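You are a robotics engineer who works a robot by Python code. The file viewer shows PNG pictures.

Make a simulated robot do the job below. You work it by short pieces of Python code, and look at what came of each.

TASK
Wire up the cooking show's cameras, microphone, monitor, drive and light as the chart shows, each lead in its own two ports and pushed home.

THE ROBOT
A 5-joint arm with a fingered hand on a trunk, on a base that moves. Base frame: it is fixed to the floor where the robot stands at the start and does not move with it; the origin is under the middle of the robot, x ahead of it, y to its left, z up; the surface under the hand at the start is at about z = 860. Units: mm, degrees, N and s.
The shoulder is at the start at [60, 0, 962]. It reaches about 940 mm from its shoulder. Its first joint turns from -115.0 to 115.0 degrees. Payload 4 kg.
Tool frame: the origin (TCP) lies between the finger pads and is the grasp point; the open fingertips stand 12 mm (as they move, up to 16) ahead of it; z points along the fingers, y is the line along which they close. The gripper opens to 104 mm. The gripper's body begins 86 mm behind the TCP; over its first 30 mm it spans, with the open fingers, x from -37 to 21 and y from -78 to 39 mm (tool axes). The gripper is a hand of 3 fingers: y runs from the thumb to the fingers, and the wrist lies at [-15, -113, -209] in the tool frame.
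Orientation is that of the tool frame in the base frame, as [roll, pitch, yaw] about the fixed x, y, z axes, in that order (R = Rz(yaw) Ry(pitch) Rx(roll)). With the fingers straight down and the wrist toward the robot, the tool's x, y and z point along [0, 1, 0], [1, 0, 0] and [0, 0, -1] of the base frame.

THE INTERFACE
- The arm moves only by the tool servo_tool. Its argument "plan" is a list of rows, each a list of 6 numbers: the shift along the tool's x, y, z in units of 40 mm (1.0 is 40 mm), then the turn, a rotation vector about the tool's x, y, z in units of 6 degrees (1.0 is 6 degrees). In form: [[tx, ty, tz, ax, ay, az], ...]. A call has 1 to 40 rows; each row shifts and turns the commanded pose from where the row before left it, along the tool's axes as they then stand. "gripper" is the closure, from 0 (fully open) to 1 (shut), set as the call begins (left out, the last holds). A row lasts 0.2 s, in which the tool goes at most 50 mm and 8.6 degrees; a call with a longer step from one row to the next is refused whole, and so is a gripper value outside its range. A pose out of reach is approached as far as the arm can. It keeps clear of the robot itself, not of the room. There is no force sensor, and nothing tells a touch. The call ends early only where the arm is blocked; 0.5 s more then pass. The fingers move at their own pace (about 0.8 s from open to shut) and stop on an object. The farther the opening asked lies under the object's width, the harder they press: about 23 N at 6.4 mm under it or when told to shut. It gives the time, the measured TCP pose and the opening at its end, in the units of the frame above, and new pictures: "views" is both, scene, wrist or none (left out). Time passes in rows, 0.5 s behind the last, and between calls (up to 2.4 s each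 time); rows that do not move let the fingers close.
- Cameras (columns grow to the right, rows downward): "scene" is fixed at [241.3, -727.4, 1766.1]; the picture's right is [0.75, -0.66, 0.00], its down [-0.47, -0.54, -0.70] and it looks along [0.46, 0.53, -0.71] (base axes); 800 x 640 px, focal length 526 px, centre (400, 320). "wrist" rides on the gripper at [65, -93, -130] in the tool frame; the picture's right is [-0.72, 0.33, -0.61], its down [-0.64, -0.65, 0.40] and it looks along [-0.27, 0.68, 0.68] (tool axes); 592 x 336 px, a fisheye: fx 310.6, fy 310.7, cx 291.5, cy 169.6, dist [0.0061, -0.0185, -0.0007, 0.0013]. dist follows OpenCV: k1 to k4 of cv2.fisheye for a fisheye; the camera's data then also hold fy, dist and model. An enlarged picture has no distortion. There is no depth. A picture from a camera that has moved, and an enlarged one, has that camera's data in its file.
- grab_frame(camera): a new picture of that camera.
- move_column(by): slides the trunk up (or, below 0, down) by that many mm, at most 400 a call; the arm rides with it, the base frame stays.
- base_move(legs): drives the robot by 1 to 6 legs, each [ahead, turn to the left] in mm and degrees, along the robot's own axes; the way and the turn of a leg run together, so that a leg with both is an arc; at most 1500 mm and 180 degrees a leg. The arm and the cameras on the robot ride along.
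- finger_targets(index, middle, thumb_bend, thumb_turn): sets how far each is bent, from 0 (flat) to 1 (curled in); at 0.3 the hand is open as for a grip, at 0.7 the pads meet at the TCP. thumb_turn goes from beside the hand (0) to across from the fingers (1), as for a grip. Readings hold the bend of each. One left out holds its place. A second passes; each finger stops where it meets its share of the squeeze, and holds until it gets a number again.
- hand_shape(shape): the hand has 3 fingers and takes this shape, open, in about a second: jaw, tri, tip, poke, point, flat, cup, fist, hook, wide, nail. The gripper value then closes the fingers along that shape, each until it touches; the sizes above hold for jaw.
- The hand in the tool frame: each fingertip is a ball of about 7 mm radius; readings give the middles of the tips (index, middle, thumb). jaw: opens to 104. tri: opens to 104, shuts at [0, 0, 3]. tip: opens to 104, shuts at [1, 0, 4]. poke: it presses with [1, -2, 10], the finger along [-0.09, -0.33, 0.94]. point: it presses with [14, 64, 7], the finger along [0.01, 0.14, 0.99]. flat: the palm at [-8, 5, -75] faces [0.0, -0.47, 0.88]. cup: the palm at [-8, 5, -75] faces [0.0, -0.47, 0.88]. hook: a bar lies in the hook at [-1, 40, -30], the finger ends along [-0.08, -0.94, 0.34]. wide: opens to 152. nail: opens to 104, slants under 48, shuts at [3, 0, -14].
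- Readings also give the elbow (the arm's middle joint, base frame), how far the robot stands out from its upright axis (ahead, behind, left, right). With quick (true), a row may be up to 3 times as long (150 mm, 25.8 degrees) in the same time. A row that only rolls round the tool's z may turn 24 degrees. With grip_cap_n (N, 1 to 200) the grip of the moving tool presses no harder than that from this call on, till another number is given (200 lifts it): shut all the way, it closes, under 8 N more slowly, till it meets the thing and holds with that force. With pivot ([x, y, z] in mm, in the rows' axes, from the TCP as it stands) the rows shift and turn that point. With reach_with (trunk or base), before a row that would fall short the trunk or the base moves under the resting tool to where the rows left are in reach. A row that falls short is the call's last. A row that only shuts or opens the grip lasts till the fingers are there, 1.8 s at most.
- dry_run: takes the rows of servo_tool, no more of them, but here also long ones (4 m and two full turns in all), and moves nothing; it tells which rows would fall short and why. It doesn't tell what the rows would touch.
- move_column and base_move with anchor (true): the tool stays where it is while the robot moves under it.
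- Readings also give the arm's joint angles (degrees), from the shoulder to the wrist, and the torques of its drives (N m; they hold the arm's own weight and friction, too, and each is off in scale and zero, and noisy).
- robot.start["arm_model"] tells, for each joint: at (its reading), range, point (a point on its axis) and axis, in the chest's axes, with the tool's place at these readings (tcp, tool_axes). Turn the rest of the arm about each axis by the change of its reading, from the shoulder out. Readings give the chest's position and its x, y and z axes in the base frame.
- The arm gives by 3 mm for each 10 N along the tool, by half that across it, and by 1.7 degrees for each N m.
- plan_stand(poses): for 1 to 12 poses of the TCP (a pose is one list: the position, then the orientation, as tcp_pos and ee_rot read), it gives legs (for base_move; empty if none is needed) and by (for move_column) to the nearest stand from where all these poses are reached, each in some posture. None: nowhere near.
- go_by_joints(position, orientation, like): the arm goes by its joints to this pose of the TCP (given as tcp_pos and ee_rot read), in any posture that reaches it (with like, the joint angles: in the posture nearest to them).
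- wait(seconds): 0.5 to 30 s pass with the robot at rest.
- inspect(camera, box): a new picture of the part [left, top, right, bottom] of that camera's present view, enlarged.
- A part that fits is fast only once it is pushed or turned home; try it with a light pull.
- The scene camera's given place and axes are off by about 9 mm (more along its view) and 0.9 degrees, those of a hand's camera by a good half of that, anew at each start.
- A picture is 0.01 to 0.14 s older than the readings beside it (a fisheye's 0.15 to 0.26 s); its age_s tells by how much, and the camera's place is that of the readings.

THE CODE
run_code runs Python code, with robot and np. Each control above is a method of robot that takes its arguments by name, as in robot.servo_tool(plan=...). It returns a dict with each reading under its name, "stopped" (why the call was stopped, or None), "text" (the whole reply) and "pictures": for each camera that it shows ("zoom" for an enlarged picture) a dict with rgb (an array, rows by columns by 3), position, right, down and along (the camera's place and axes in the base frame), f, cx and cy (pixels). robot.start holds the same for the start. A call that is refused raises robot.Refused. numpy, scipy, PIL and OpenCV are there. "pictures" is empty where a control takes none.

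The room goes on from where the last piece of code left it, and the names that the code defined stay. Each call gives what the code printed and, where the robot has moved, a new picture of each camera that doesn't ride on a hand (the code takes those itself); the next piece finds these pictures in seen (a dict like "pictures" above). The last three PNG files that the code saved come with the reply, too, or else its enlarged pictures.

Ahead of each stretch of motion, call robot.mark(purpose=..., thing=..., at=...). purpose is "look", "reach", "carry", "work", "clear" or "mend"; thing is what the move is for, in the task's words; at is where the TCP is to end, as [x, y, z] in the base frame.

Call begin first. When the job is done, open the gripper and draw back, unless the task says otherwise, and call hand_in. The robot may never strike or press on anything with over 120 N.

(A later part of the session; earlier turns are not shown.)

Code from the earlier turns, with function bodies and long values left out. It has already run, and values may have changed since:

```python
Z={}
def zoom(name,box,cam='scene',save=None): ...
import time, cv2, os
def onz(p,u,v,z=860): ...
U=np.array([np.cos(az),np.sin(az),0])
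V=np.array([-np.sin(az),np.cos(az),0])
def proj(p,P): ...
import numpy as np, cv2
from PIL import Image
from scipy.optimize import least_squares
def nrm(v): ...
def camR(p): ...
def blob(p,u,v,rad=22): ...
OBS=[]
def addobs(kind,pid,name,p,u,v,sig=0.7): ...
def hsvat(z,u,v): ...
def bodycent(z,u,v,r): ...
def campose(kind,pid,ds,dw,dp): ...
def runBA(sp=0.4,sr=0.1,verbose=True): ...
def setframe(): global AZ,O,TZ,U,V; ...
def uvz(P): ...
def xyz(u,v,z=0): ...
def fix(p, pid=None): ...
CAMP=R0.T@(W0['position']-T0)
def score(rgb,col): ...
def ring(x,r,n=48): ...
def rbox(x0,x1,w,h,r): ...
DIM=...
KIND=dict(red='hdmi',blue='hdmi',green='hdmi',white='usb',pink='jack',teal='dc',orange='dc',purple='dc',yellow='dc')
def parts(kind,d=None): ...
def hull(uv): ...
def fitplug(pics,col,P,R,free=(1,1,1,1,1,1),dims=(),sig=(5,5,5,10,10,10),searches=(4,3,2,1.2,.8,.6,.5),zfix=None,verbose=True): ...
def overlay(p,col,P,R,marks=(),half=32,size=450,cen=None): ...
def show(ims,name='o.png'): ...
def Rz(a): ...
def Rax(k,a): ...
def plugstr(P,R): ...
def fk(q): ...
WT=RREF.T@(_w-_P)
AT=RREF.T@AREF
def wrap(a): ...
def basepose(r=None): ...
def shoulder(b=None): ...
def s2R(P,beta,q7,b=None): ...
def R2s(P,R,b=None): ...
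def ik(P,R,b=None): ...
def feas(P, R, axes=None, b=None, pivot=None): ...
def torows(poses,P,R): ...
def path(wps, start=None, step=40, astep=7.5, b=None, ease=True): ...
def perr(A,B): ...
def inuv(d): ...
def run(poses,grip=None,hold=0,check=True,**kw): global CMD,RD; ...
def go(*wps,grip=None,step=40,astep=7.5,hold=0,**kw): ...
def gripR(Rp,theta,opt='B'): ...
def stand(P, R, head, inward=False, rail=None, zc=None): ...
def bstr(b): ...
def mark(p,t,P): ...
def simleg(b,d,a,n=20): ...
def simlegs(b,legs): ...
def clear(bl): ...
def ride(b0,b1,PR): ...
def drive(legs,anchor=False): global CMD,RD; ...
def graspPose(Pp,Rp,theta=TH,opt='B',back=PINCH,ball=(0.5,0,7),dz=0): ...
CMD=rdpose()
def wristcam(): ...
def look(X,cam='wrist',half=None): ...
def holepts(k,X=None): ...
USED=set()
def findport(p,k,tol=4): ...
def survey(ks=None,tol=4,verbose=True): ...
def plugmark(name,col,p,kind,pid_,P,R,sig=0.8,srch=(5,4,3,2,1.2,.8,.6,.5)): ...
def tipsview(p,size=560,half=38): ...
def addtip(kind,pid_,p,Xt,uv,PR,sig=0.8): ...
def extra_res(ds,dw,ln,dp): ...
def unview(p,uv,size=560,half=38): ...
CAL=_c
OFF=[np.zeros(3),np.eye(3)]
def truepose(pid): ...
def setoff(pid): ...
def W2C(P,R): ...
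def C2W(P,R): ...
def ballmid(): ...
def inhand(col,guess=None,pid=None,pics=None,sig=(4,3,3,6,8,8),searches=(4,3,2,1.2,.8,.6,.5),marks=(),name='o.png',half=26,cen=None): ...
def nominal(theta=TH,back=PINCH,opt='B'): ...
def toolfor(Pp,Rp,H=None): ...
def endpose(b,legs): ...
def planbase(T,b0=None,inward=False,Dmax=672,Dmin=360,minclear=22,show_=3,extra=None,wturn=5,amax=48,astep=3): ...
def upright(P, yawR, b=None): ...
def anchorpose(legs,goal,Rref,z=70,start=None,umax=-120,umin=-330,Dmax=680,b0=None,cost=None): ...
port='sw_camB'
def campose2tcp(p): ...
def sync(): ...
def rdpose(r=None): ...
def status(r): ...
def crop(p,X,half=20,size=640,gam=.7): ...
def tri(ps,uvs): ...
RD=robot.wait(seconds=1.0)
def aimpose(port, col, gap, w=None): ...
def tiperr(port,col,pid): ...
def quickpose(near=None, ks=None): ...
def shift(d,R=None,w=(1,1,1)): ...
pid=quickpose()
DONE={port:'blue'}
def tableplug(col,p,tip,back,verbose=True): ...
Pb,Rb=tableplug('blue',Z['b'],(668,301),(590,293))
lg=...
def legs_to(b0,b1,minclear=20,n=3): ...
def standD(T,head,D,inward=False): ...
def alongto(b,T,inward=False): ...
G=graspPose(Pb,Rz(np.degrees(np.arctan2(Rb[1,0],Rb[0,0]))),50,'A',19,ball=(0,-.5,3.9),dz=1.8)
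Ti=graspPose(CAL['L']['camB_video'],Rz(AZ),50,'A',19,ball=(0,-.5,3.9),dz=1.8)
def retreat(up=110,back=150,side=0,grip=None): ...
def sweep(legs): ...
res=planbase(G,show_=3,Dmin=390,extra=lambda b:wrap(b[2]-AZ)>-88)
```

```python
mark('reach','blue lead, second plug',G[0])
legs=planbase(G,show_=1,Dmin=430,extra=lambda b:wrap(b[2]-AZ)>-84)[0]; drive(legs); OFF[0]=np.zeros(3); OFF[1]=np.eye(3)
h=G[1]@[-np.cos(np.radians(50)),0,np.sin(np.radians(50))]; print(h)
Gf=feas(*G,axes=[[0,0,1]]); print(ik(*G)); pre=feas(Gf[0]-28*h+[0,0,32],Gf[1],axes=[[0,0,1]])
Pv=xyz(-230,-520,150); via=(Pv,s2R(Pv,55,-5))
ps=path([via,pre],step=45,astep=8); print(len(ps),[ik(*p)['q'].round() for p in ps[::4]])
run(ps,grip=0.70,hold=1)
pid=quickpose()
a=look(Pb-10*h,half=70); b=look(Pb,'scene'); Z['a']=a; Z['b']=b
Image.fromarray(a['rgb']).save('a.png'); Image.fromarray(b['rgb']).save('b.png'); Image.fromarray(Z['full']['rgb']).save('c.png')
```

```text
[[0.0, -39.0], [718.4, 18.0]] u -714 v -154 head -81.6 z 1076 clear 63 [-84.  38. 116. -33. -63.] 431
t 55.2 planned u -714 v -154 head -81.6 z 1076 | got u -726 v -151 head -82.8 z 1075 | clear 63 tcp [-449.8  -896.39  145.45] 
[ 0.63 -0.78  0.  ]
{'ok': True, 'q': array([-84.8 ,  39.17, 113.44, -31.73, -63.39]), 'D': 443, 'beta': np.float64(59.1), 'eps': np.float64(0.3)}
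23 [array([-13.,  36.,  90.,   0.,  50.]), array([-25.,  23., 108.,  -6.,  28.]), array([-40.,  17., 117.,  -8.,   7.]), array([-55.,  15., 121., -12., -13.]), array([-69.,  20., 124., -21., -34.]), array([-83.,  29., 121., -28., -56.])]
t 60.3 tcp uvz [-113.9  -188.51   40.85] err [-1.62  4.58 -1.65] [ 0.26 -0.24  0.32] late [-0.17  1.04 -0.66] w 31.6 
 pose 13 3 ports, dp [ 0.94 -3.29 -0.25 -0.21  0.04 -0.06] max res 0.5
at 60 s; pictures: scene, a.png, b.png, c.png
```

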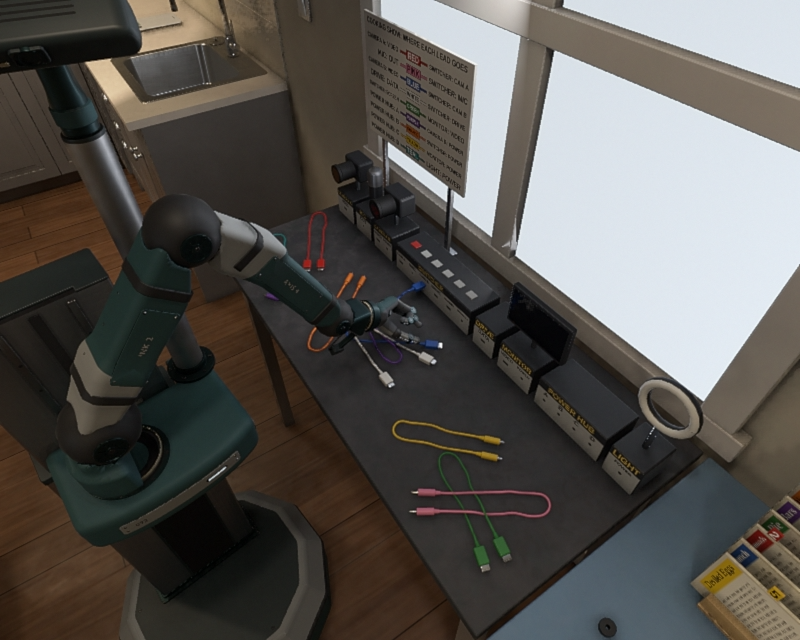

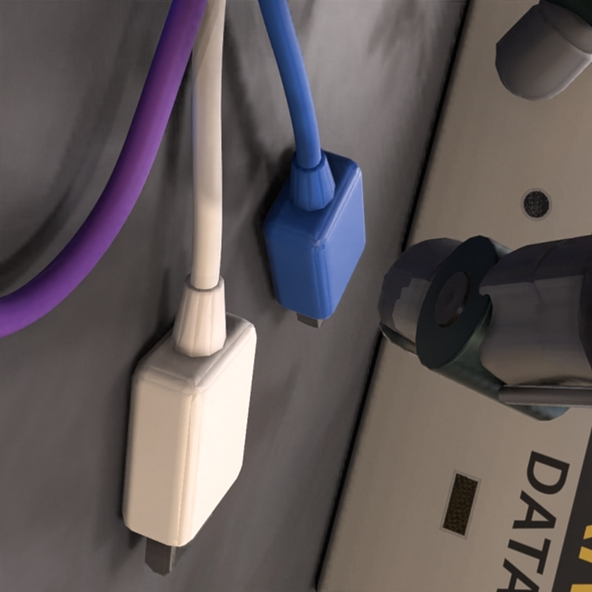

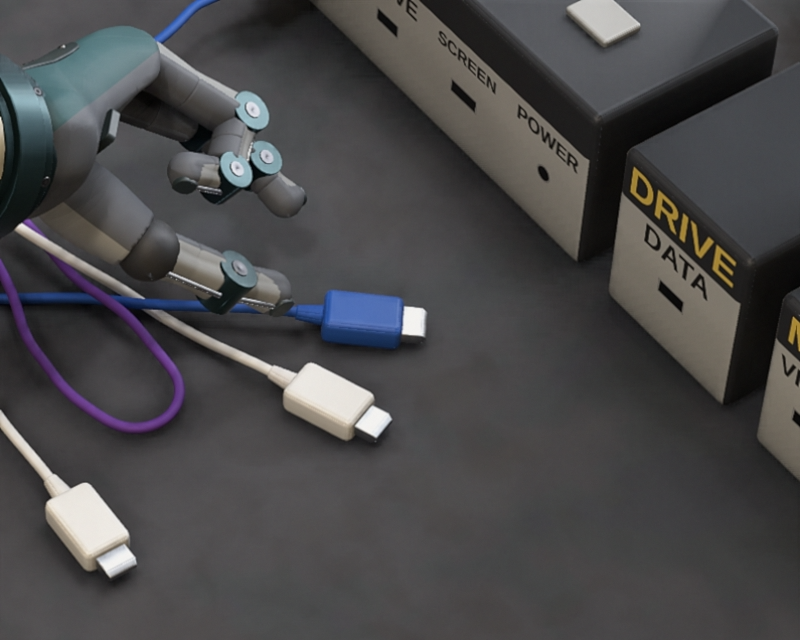

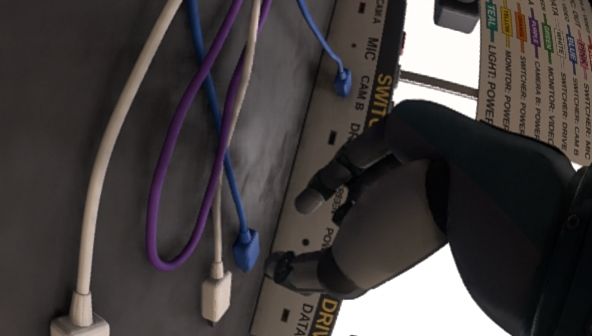

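```python
gr='''
def flatR(R): return Rz(np.degrees(np.arctan2(R[1,0],R[0,0])))
def refine(col,Pp,Rp,pid,name='o.png'):
    pics=[look(Pp-15*Rp[:,0],half=60),look(Pp,'scene')]; q=[fix(p,pid) for p in pics if p is not None]
    Pp,Rp=fitplug(q,col,Pp,Rp,sig=(3,3,1,2,3,4),searches=(3,2,1.2,.8,.6,.5)); print(' ',col,plugstr(Pp,Rp)); show([overlay(p,col,Pp,Rp,size=400) for p in q],name); return Pp,Rp
def descend(Pp,Rp,theta,opt,back,side=0,dz=2.0,lead=12,rise=8):
    Rp=flatR(Rp); Pp=Pp.copy(); Pp[2]=TZ+6.1; bm=ballmid()
    G=W2C(*graspPose(Pp+side*Rp[:,1],Rp,theta,opt,back,ball=(.3,bm[1],3.9),dz=dz)); G=feas(*G,axes=[[0,0,1],.5*Rp[:,1]],pivot=(0,0,4)); print(' grasp',ik(*G),'turn',perr(G,W2C(*graspPose(Pp,Rp,theta,opt)))[1])
    go((G[0]-lead*Rp[:,0]+[0,0,rise],G[1]),G,step=16,hold=0); return G
def pair(X,pid=None,size=500,half=32,name='o.png'):
    ps=[look(X,half=65),look(X,'scene')]; show([crop(fix(p,pid),X,half,size)['rgb'] for p in ps if p is not None],name)
'''
open('lib13.py','w').write(gr); exec(gr)
setoff(pid); Pb,Rb=refine('blue',Pb,Rb,pid,'a.png')
descend(Pb,Rb,50,'A',19); print(RD['joint torques'],RD['fingertips']); pair(Pb-12*Rb[:,0])
```

```text
off [-0.2   1.47 -1.9 ] [ 0.01 -0.24  0.27]
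 fit blue n [90, 83] inl [83, 75] med [0.07, 0.11] d [ 0.27 -0.15 -0.05 -1.81  4.54  4.34] sd [0.13 0.08 0.06 0.46 0.19 0.38]
  blue uvz [ -74.73 -226.38    4.97] az -37.7 pitch -4.1 roll 0.0
 grasp {'ok': True, 'q': array([-84.7 ,  38.91, 113.52, -31.62, -63.58]), 'D': 443, 'beta': np.float64(59.2), 'eps': np.float64(-0.0)} turn [-0.32 -0.3  -4.35]
t 61.5 tcp uvz [ -93.74 -209.37   11.36] err [-2.66  4.25 -1.36] [ 0.22 -0.17  0.18] late [ 1.08  1.27 -1.45] w 31.6 
[0.4, -12.78, 1.35, -2.86, 0.07, -0.45, -0.07] [[-0.1, 22.8, 3.8], [-10.2, -3.8, -46.6], [-1.2, -23.0, 2.8]]
at 61 s; pictures: scene, a.png, o.png
```

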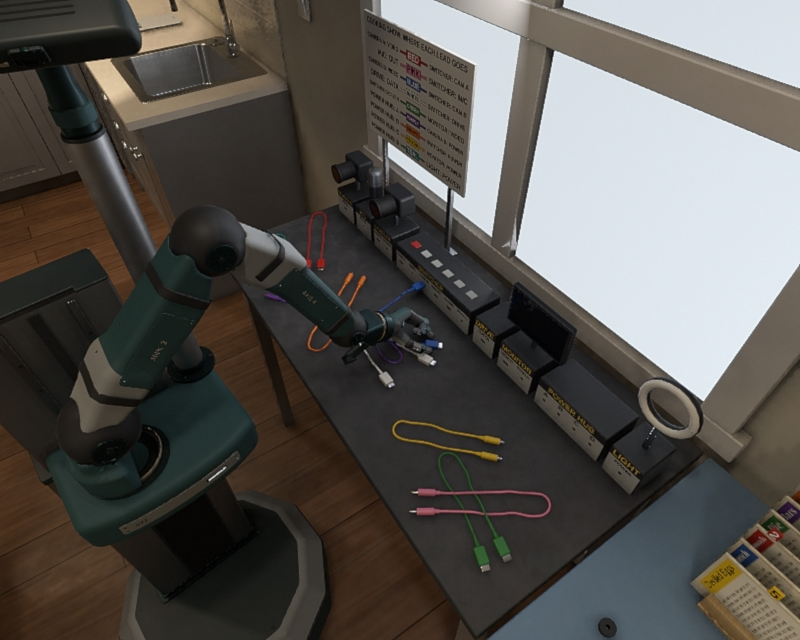

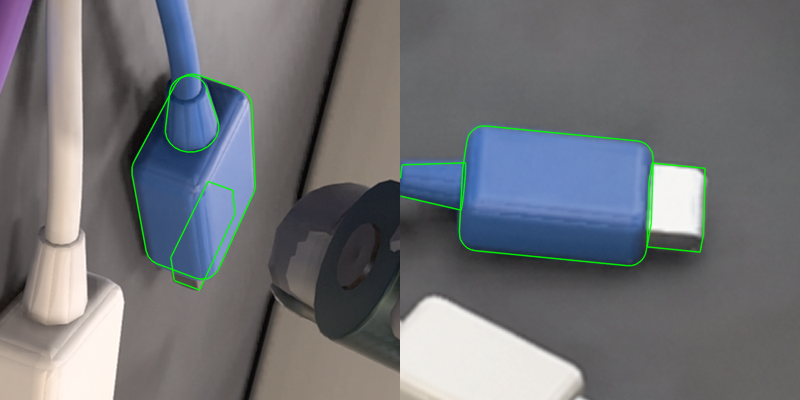

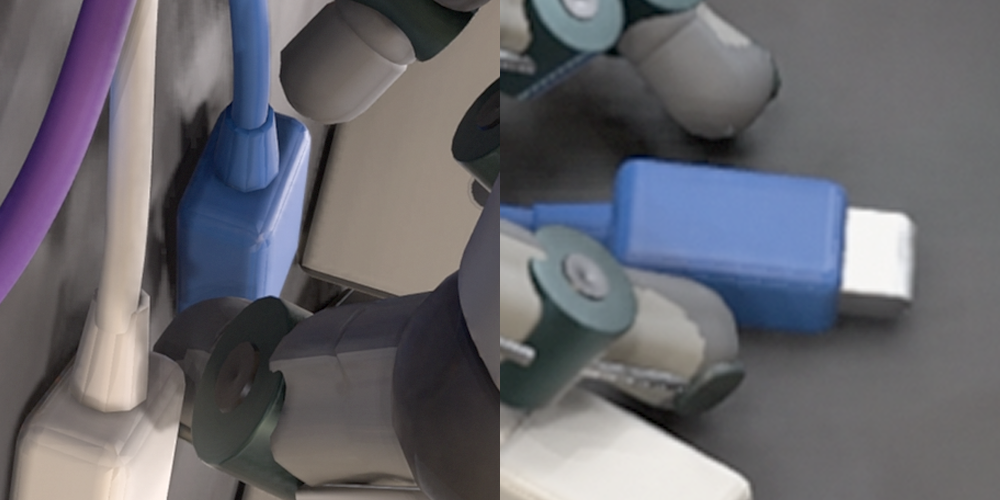

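```python
run([],grip=1,hold=3); print(RD['fingertips'])
mark('carry','blue lead, second plug, to CAMERA B: VIDEO',CAL['L']['camB_video']-20*U)
bb,q7,_,_=R2s(*CMD); P1=CMD[0]+[0,0,50]-10*U+15*V; go((CMD[0]+[0,0,12],CMD[1]),(P1,s2R(P1,bb,q7)),step=20,hold=2)
pid=quickpose(); HAND=inhand('blue',nominal(50,19,'A'),pid,sig=(3,2,2,2,6,4))
```

```text
t 63.0 tcp uvz [ -93.78 -209.49   11.62] err [-2.7   4.13 -1.1 ] [ 0.23 -0.36  0.22] late [-1.13 -0.5  -1.19] w 13.5 
[[-0.9, 14.0, 3.8], [-8.1, -4.3, -53.3], [-0.9, -13.6, 2.0]]
t 64.3 tcp uvz [-102.65 -194.83   59.86] err [-1.57  3.79 -2.86] [ 0.14 -0.02  0.29] late [ 0.15  1.35 -1.06] w 13.5 
 pose 14 4 ports, dp [ 1.02 -2.    0.96 -0.11 -0.02 -0.15] max res 0.9
 fit blue n [44, 58] inl [39, 53] med [0.06, 0.09] d [ 1.72  2.07 -0.08 -1.77  2.3   2.11] sd [0.14 0.12 0.07 0.46 0.33 0.69]
 plug uvz [ -82.35 -210.65   55.71] az -38.7 pitch -2.0 roll -1.8
 in hand [-11.1    1.82  21.36] lean 127.7 yaw 2.1 roll 1.8
at 64 s; pictures: scene, o.png
```

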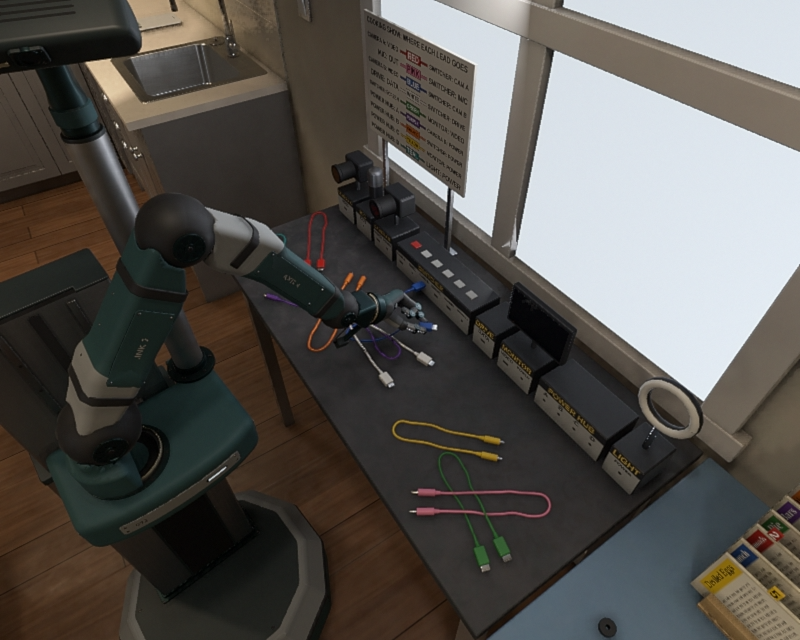

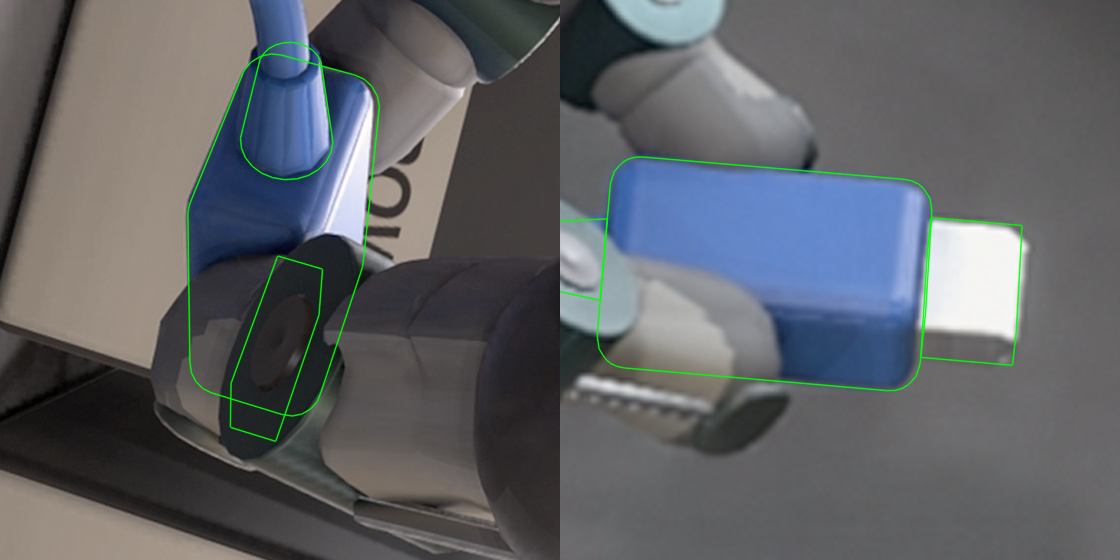

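```python
DIM['hdmi']['tl']=9
port='camB_video'; col='blue'
T=toolfor(CAL['L'][port],Rz(AZ))
legs=planbase(T,show_=2,Dmax=660,extra=lambda b:abs(ik(*T,b)['q'][0])<103)[0]
A=anchorpose(legs,T[0]-25*U,T[1],z=70,umax=-130); print(ik(*A))
ps=path([A],step=30,astep=8); print([uvz(P+R@CAMP).round() for P,R in ps[::2]])
run(ps); drive(legs,anchor=True)
OFF[0]=np.zeros(3); OFF[1]=np.eye(3)
T=aimpose(port,col,14); Pv=T[0]-45*U-35*V+[0,0,25]; bb,q7,_,_=R2s(*T); ps=path([(Pv,s2R(Pv,bb*.8,q7)),T],step=25,astep=8); print([uvz(P+R@CAMP).round() for P,R in ps[::2]])
```

```text
[[184.1, 22.0]] u -669 v -325 head -60.7 z 1075 clear 181 [-103.   59.   68.   -9.  -64.] 616
  [[183.3, 23.0]] u -667 v -323 head -59.7 z 1075 clear 182 [-102.   59.   69.  -10.  -64.] 613
 anchor -130 -110 [-96.  47.  68.  65. -93.] [-91.  44.  72.  63. -75.] 605
{'ok': True, 'q': array([-95.86,  46.55,  68.39,  65.06, -92.64]), 'D': 616, 'beta': np.float64(-0.0), 'eps': np.float64(-0.0)}
[array([-269., -175.,  107.]), array([-263., -167.,  144.]), array([-248., -156.,  178.]), array([-226., -143.,  206.]), array([-197., -127.,  228.])]
t 67.5 tcp uvz [-133.93 -109.75   69.44] err [-3.93  0.25 -0.56] [ 0.03  0.02 -0.14] late [-0.54 -0.55 -0.37] w 13.5 
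t 72.5 planned u -669 v -325 head -60.7 z 1075 | got u -670 v -327 head -61.8 z 1075 | clear 181 tcp [-131.15 -122.13   67.34] 
 tool moved (array([ -2.97, -11.82,  -2.66]), array([ 0.01,  0.02, -1.3 ]))
 aim uvz [-23.   149.23  31.6 ] az 0.8 pitch -0.3 roll 0.3 603
[array([-198., -127.,  225.]), array([-211.,  -97.,  210.]), array([-220.,  -67.,  192.]), array([-226.,  -36.,  170.]), array([-229.,   -4.,  146.]), array([-222.,   29.,  114.]), array([-195.,   52.,   69.])]
at 73 s; pictures: scene
```

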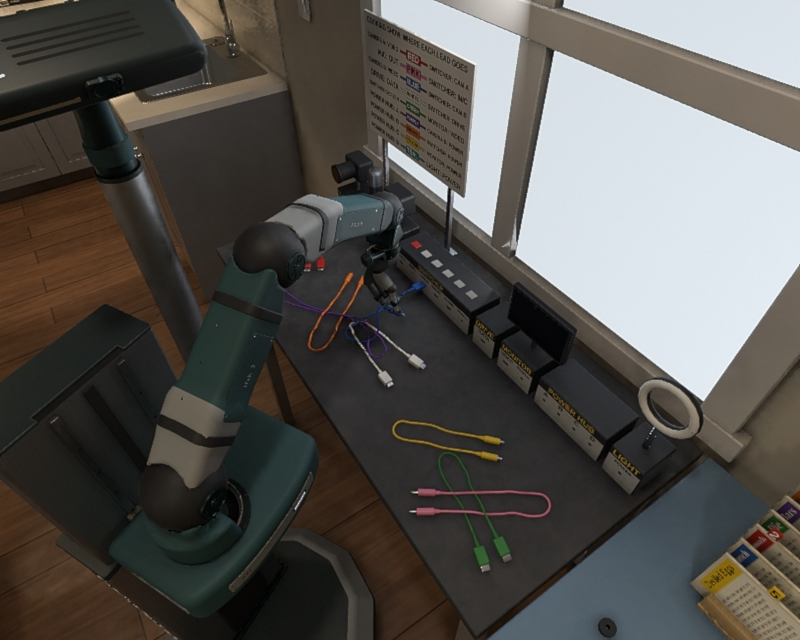

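```python
run(ps,hold=3); print(RD['joint torques'])
pid=quickpose(); HAND=inhand(col,pid=pid,sig=(2,1.5,1.5,2,5,3),searches=(3,2,1.5,1,.8,.6,.5),marks=[holepts(port)],half=28,cen=CAL['L'][port]-22*U); tiperr(port,col,pid)
Image.fromarray(Z['full']['rgb']).save('c.png')
```

```text
t 76.4 tcp uvz [-45.65 148.18  35.51] err [ 1.04  0.42 -0.45] [-0.04  0.03 -0.06] late [-0.38  1.24 -0.9 ] w 12.5 
[-0.32, -18.14, 1.37, -4.89, 0.07, -0.68, -0.07]
 pose 15 2 ports, dp [ 1.83 -2.59  0.05 -0.18  0.03 -0.09] max res 0.3
 fit blue n [51, 51] inl [51, 40] med [0.08, 0.16] d [ 0.65 -0.42 -0.23 -1.8  -1.68  0.12] sd [0.27 0.21 0.11 0.51 0.48 0.92]
 plug uvz [-19.11 146.91  31.39] az 0.8 pitch 1.3 roll -1.7
 in hand [-11.67   1.46  21.74] lean 129.3 yaw 2.3 roll 3.5
 TIP-PORT [-10.11  -2.32   0.05]
at 76 s; pictures: scene, o.png, c.png
```

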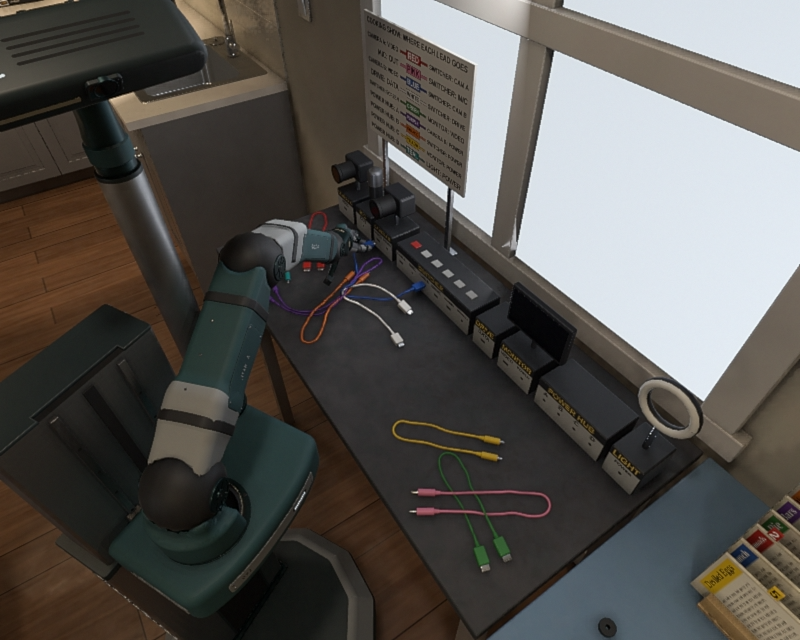

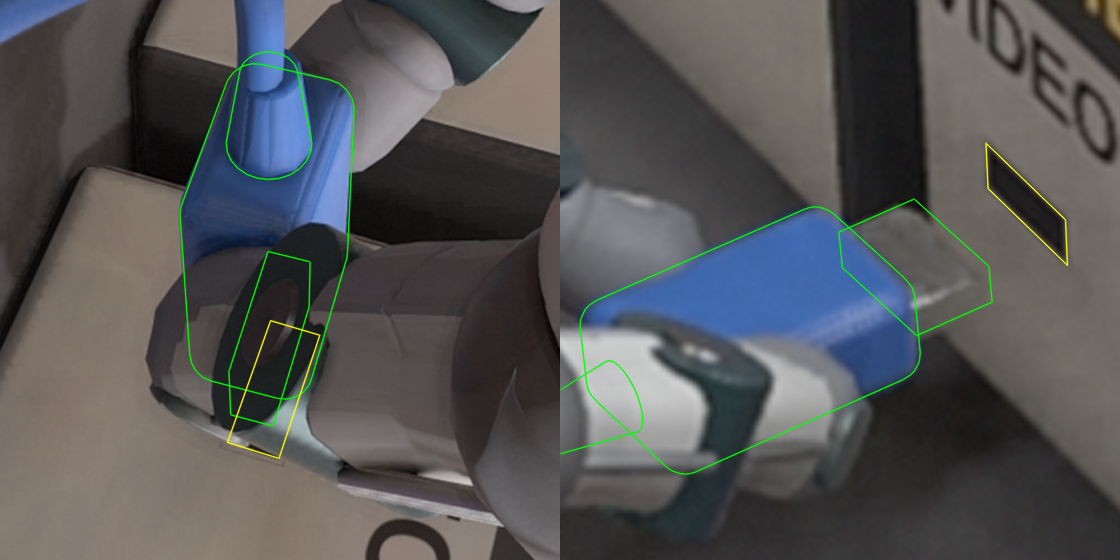

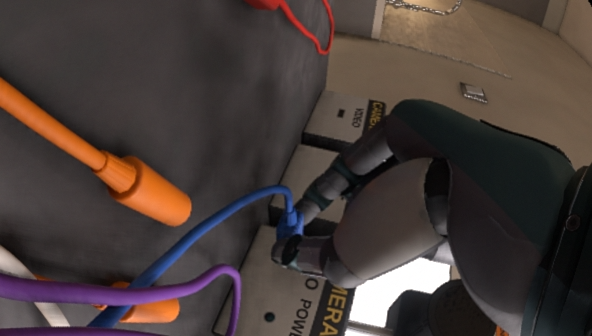

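```python
OBS[:]=[o for o in OBS if o[1] not in (4,8,9,10,11,12)]
t0=time.time(); runBA(); print(time.time()-t0)
for k,v in CAL['dp'].items(): print(k,v)
HAND=inhand(col,pid=pid,pics=Z['ih'],sig=(2,1.5,1.5,2,5,3),searches=(2,1.5,1,.8,.6,.5),marks=[holepts(port)],half=24,cen=CAL['L'][port]-18*U); tiperr(port,col,pid)
```

```text
ds [ 4.84  5.75 -4.82 -0.68  0.24  0.79] +- [1.82 1.81 2.05 0.08 0.09 0.08]
dw [-5.6  -0.38 -2.    0.23 -0.54  0.02] +- [0.47 0.43 0.62 0.07 0.08 0.07]
line [931.61  -8.53 891.46 860.16] +- [0.64 0.07 0.52 0.57] rms 0.229926500607832 n 125
   ('w', 1, 'P_ye2') [ 0.35 -1.13] [ 0.43 -1.37]
   ('w', 14, 'sw_drive') [-0.27 -0.76] [-0.03 -0.09]
   ('s', None, 'P_red2') [-0.01  0.69] [-0.01  0.6 ]
   ('w', 1, 'P_pk1') [0.16 0.61] [0.21 0.79]
2.046374797821045
0 [ 0.36  1.09 -0.81 -0.01 -0.13 -0.05]
1 [ 0.49  0.38  0.26  0.03 -0.18  0.14]
2 [-1.6  -2.75  1.47 -0.    0.05 -0.23]
3 [ 0.29  0.49  0.01  0.11 -0.02  0.03]
5 [-1.53  1.29 -0.86 -0.    0.02  0.09]
6 [ 0.82  1.13 -0.49 -0.03  0.01 -0.06]
7 [ 0.42  0.69  0.46 -0.01 -0.    0.08]
13 [ 0.5  -1.31 -0.49 -0.1   0.03 -0.02]
14 [ 0.48 -0.07  0.68  0.02 -0.04 -0.06]
15 [-0.24 -0.74 -0.3  -0.05  0.01  0.02]
 fit blue n [51, 52] inl [49, 40] med [0.08, 0.15] d [ 0.03 -0.7   0.08 -0.43 -0.13 -0.15] sd [0.27 0.22 0.1  0.49 0.47 0.93]
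 plug uvz [-19.07 148.1   31.19] az 0.7 pitch 1.5 roll -2.0
 in hand [-11.83   0.74  21.68] lean 129.5 yaw 2.1 roll 4.0
 TIP-PORT [-10.08  -2.37   0.11]
at 76 s; pictures: o.png
```

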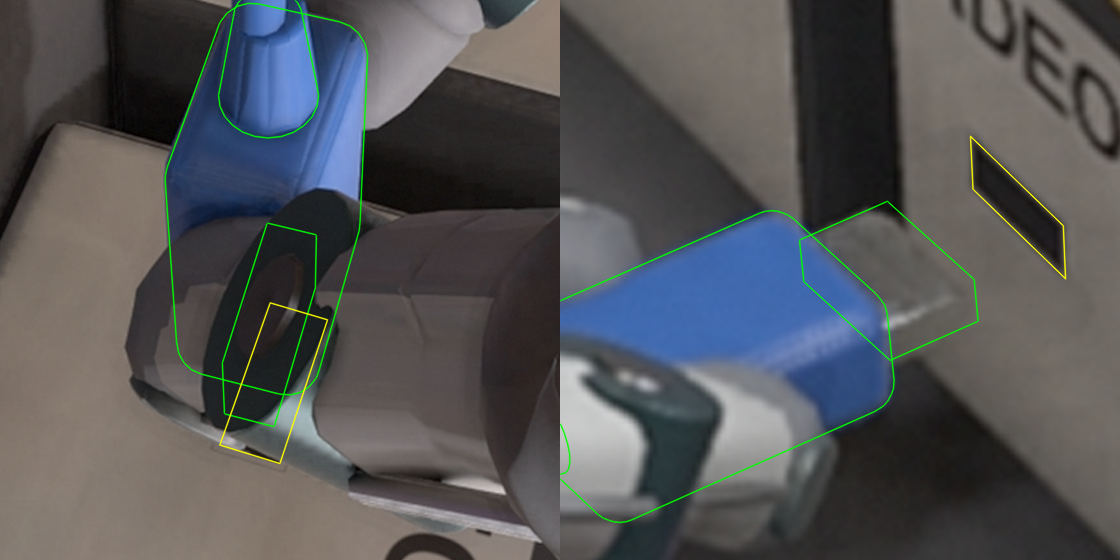

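```python
ins='''
def meas(sig=(1.5,1,1,1.5,3,2),searches=(2,1.5,1,.8,.6,.5),half=20,name='o.png'):
    global HAND,pid
    pid=quickpose(); HAND=inhand(col,pid=pid,sig=sig,searches=searches,marks=[holepts(port)],half=half,cen=CAL['L'][port]-(half-10)*U,name=name); print(' torques',RD['joint torques']); return tiperr(port,col,pid)
def closein(gap=2.5):
    setoff(pid); go(aimpose(port,col,gap),step=6,astep=3,hold=3); return meas(name='a.png')
def enter(depth=5):
    mark('work',col+' lead, push plug into '+port,CAL['L'][port]-18*U)
    setoff(pid); T1=aimpose(port,col,1.2); T2=aimpose(port,col,-depth)
    run([T1]+path([T2],start=T1,step=2.5,ease=False),hold=2); return meas(sig=(3,1,1,1.5,3,2),searches=(3,2,1.5,1,.8,.6,.5),name='b.png')
def shift(d,w=None):
    w=w or ((1,.05,.05) if KIND[col] in('dc','jack') else (1,1,1)); return feas(CMD[0]+d,CMD[1],axes=[w[0]*U,w[1]*V,[0,0,w[2]]],pivot=HAND[0])
def home(e,over=5):
    go(shift((DIM[KIND[col]]['tl']+.3-e[0]+over)*U),step=2.5,hold=1); return meas(sig=(3,1,1,1.5,3,2),searches=(3,2,1.5,1,.8,.6,.5),name='c.png')
'''
open('lib14.py','w').write(ins); exec(ins)
e=closein()
if abs(e[1])<1.2 and abs(e[2])<1.2: e=enter()
```

```text
off [ 0.92 -0.35 -0.76] [-0.08  0.04 -0.04]
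 aim uvz [-11.5  150.69  31.26] az -0.7 pitch 0.3 roll -0.3 610
t 77.5 tcp uvz [-36.75 153.    36.09] err [-0.04  1.77 -0.46] [-0.11 -0.06  0.17] late [ 0.21  1.81 -1.95] w 12.5 
 pose 16 3 ports, dp [ 0.5  -0.58  0.72 -0.06  0.    0.03] max res 0.2
 fit blue n [51, 50] inl [48, 40] med [0.07, 0.18] d [ 0.05 -0.01 -0.02 -0.04 -0.11 -0.62] sd [0.24 0.2  0.1  0.45 0.47 0.89]
 plug uvz [-11.82 152.23  32.33] az -1.1 pitch 0.5 roll -0.4
 in hand [-11.88   0.57  21.71] lean 129.6 yaw 1.5 roll 4.0
 torques [-0.36, -18.29, 1.32, -4.9, 0.07, -0.72, -0.12]
 TIP-PORT [-2.83  1.48  1.11]
at 78 s; pictures: scene, a.png
```

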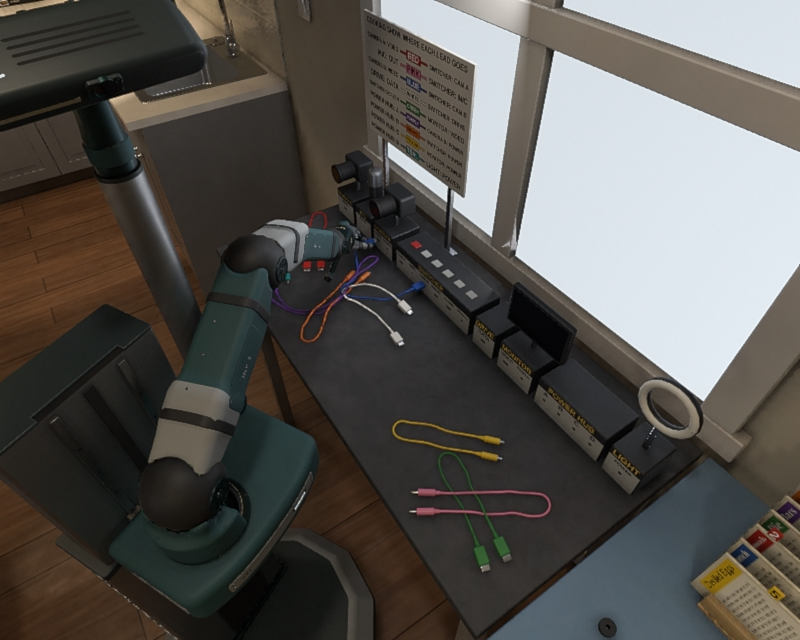

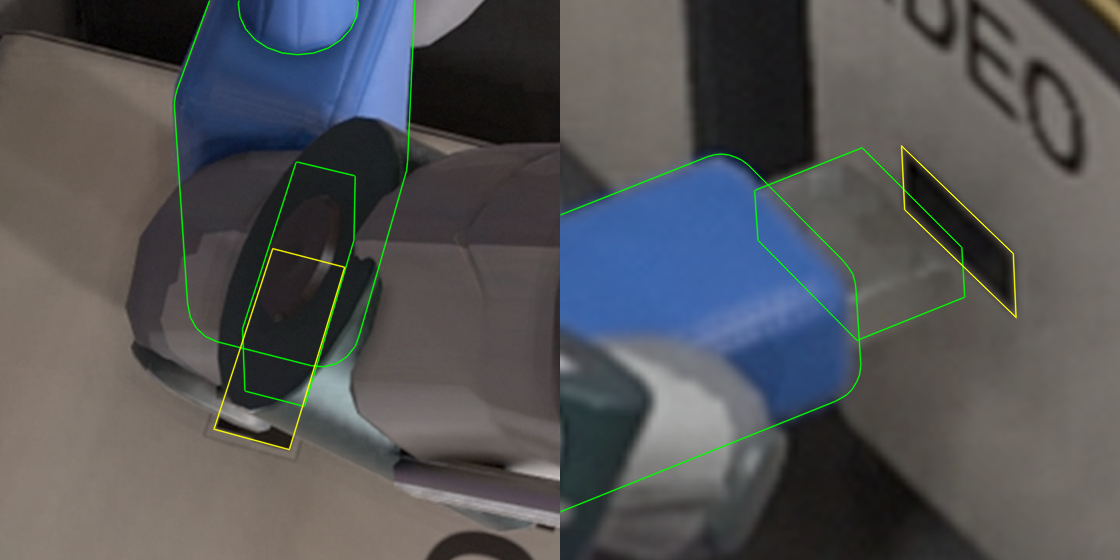

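```python
e=enter()
```

```text
off [0.54 1.27 0.26] [-0.18 -0.04  0.2 ]
 aim uvz [-10.19 150.77  31.23] az -1.3 pitch 0.5 roll -0.5 611
 aim uvz [ -3.99 150.8   31.22] az -1.5 pitch 0.6 roll -0.6 616
t 78.8 tcp uvz [-31.15 153.05  36.65] err [-2.26  3.09  1.25] [-0.18 -0.1   0.24] late [-0.85  1.07 -1.08] w 12.6 
 pose 17 3 ports, dp [ 1.11 -1.85  0.31 -0.01 -0.   -0.  ] max res 0.3
 fit blue n [52, 48] inl [48, 37] med [0.05, 0.2] d [-0.99  0.09 -0.5   1.58  1.74  0.63] sd [0.26 0.21 0.1  0.45 0.43 0.89]
 plug uvz [ -6.4  151.25  31.57] az -0.8 pitch -1.1 roll 1.0
 in hand [-10.5    0.73  21.55] lean 127.9 yaw 2.1 roll 2.5
 torques [2.94, -18.56, 1.39, -5.42, 0.05, -0.87, -0.18]
 TIP-PORT [2.6  0.55 0.08]
at 79 s; pictures: scene, b.png
```

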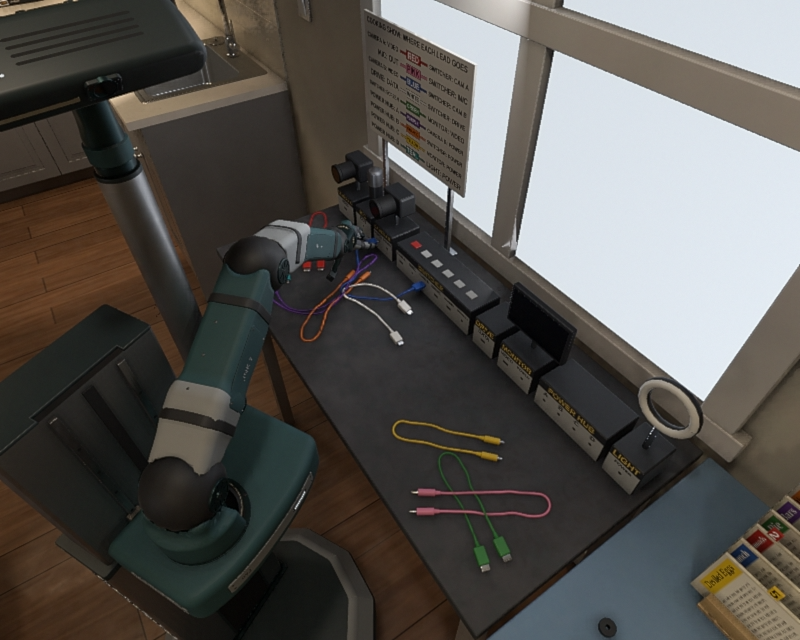

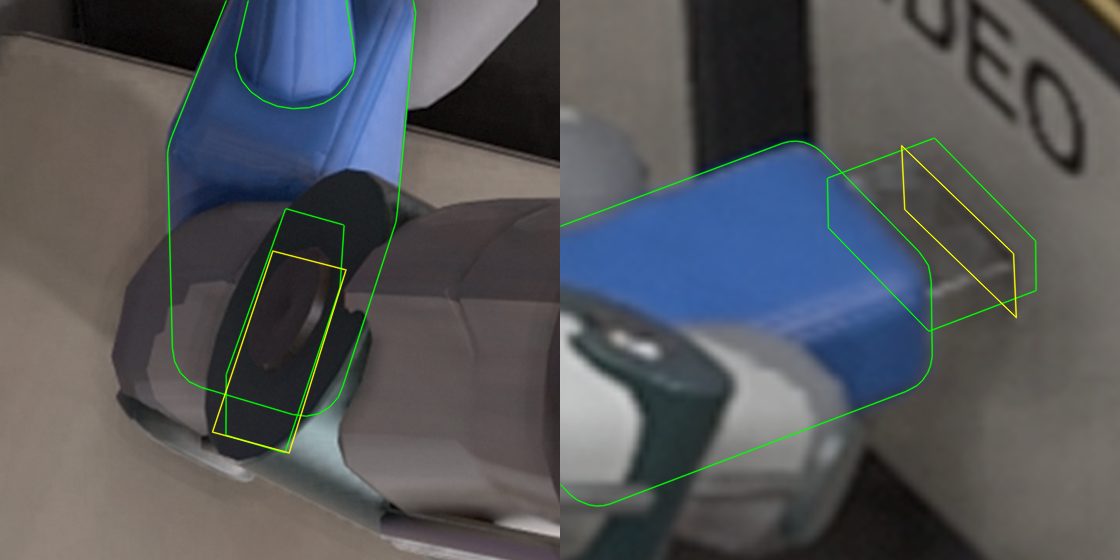

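```python
e=home(e,5.2)
def pull(d=11):
    go(shift(-d*U),step=3.5,hold=1); return meas(sig=(3,1,1,1.5,3,2),searches=(3,2,1.5,1,.8,.6,.5),name='o.png')
if e[0]>8.8: e=pull()
```

```text
t 80.4 tcp uvz [-23.06 151.95  35.54] err [-6.06  1.79  0.2 ] [-0.26  0.23  0.21] late [-1.05  0.64 -2.1 ] w 13.1 
 pose 18 3 ports, dp [ 0.76 -0.32  1.24 -0.06  0.    0.08] max res 0.5
 fit blue n [53, 46] inl [53, 30] med [0.04, 0.21] d [-0.95  0.38 -0.27 -0.36 -0.38 -0.45] sd [0.25 0.22 0.09 0.47 0.39 0.92]
 plug uvz [  0.15 151.7   31.18] az -1.6 pitch -0.9 roll 0.3
 in hand [-9.77  0.95 20.91] lean 128.3 yaw 1.6 roll 2.8
 torques [12.63, -19.65, 1.4, -7.37, 0.06, -1.67, -0.42]
 TIP-PORT [ 9.14  0.87 -0.27]
t 81.7 tcp uvz [-25.1  151.34  35.45] err [2.88 1.3  0.07] [ 0.08 -0.01  0.12] late [-0.18  0.77 -0.38] w 12.5 
 pose 19 3 ports, dp [ 0.43 -1.37  0.01 -0.11  0.01  0.02] max res 0.4
 fit blue n [54, 47] inl [51, 22] med [0.09, 0.3] d [ 2.26  0.1   1.2  -2.87  0.09  3.4 ] sd [0.33 0.24 0.1  0.54 0.47 1.11]
 plug uvz [  0.22 151.01  31.04] az 1.9 pitch -0.9 roll -2.1
 in hand [-12.     2.06  21.95] lean 127.9 yaw 5.0 roll 5.7
 torques [-5.87, -17.81, 1.27, -3.93, 0.06, -0.16, 0.07]
 TIP-PORT [ 9.21  0.73 -0.41]
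at 82 s; pictures: scene, c.png, o.png
```

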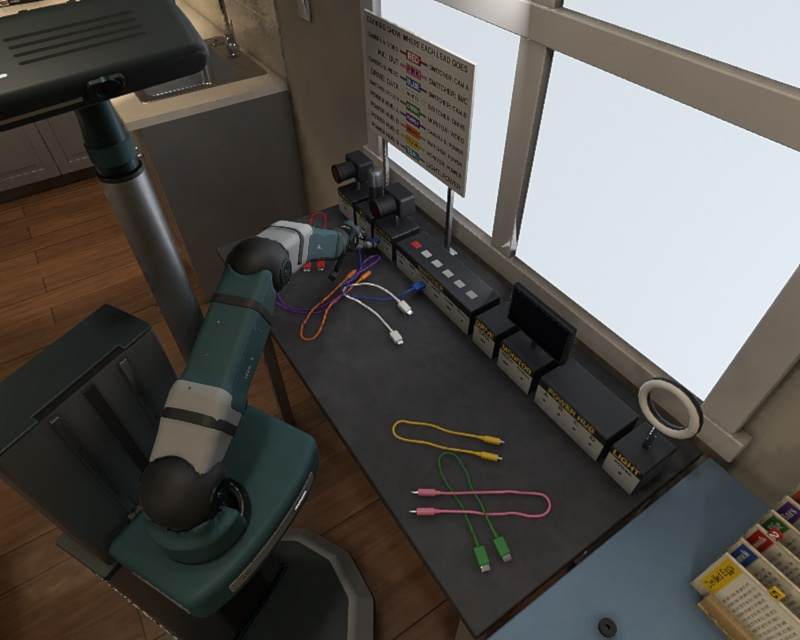

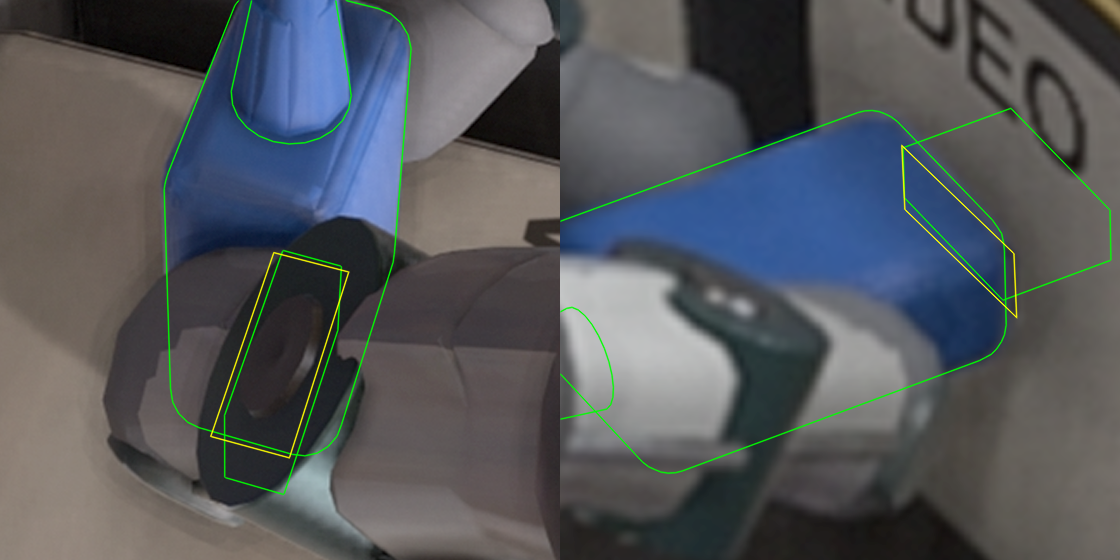

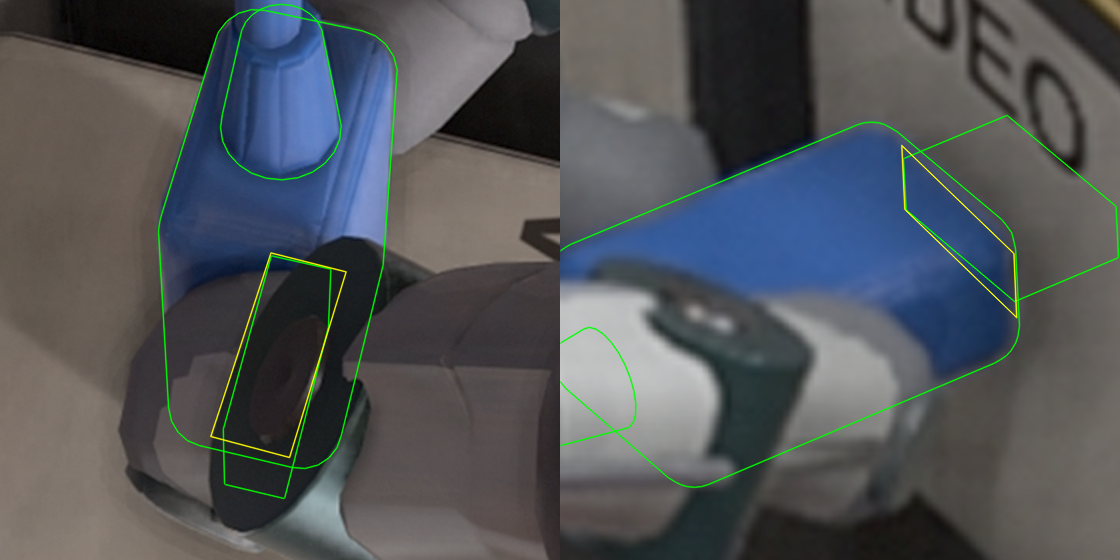

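```python
def release(d=3.5,grip=None):
    USED.add(port); DONE[port]=col; mark('clear',col+' lead, plug in '+port,CMD[0]-120*U+[0,0,110])
    run([shift(d*U)],grip=grip or (0.70 if KIND[col] in('hdmi','usb') else 0.77),hold=1)
release()
bb,q7,_,_=R2s(*CMD); P1=CMD[0]-18*U+[0,0,26]; P2=CMD[0]-120*U-40*V+[0,0,120]
go((P1,s2R(P1,bb-1,q7)),(P2,s2R(P2,bb-10,q7)),step=35)
zoom('b',[265,235,435,371]); zoom('a',[330,250,430,330])
```

```text
t 82.6 tcp uvz [-25.3  150.28  35.63] err [-0.82  0.27  0.24] [-0.09 -0.11  0.05] late [ 0.31  0.52 -0.8 ] w 29.5 
t 83.9 tcp uvz [-76.43 137.93  93.75] err [ 68.05  27.92 -61.64] [ 4.37 -4.12 -2.26] late [-0.84  0.83 -0.79] w 31.3
at 84 s; pictures: scene, b.png, a.png
```

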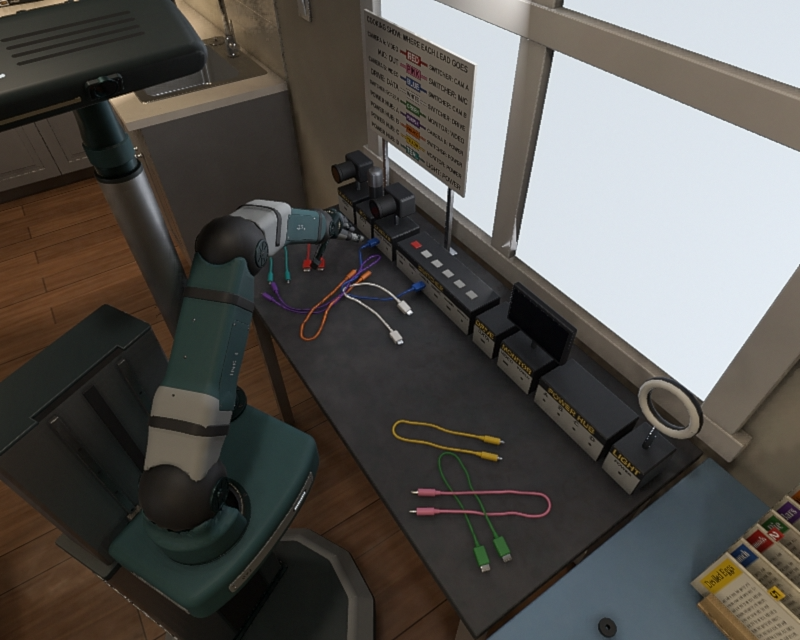

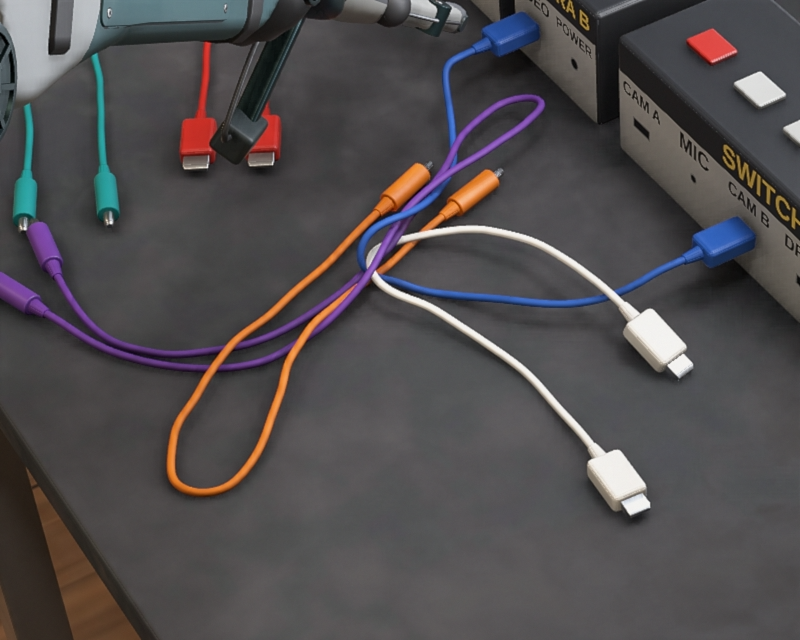

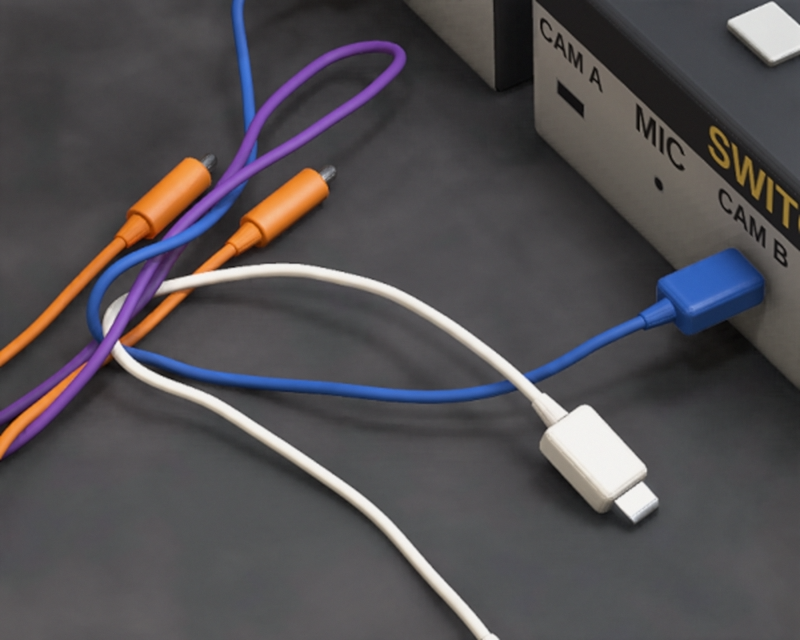

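```python
print(RD['text'])
CMD=rdpose()
q=fix(Z['b']); K=onz(q,378,265,TZ+15); print(uvz(K))
p=look(K,'scene',half=30); Image.fromarray(p['rgb']).save('a.png')
Image.fromarray(Z['full']['rgb']).save('c.png')
```

```text
time: 83.9
tcp_pos: [877.2, 146.8, 954.7]
ee_rot: [179.0, 47.9, 169.1]
gripper_width: 31.3
shape: tip
bend: [0.57, 0.93, 0.58, 1.0]
fingertips: [[0.0, 23.0, 4.1], [-10.4, -3.8, -46.5], [0.0, -23.5, 3.3]]
joint angles: [-106.1, 46.3, 0.0, 79.8, 0.0, -4.4, -60.9]
joint torques: [0.06, -16.13, 1.28, -5.12, 0.08, -0.55, -0.07]
elbow: [461.8, -120.7, 1281.6]
out of reach, approached as far as the arm can: row 4 (row 4: the arm would meet the robot's body; short by 29.0 mm and 2.0 degrees)
joints allow a turn about the tool's z of: [0.0, 0.0]
trunk travel left (down, up): [-589.0, 401.0]
robot x, y, heading: [220.3, -220.8, -70.7]
stands out: [286.0, 286.0, 765.0, 326.0]
chest position: [221.5, -221.8, 1076.0]
chest axes: [[0.3329, -0.943, 0.0], [0.943, 0.3329, -0.0001], [0.0001, 0.0001, 1.0]]
[-165.67   40.3    15.  ]
at 84 s; pictures: a.png, c.png
```

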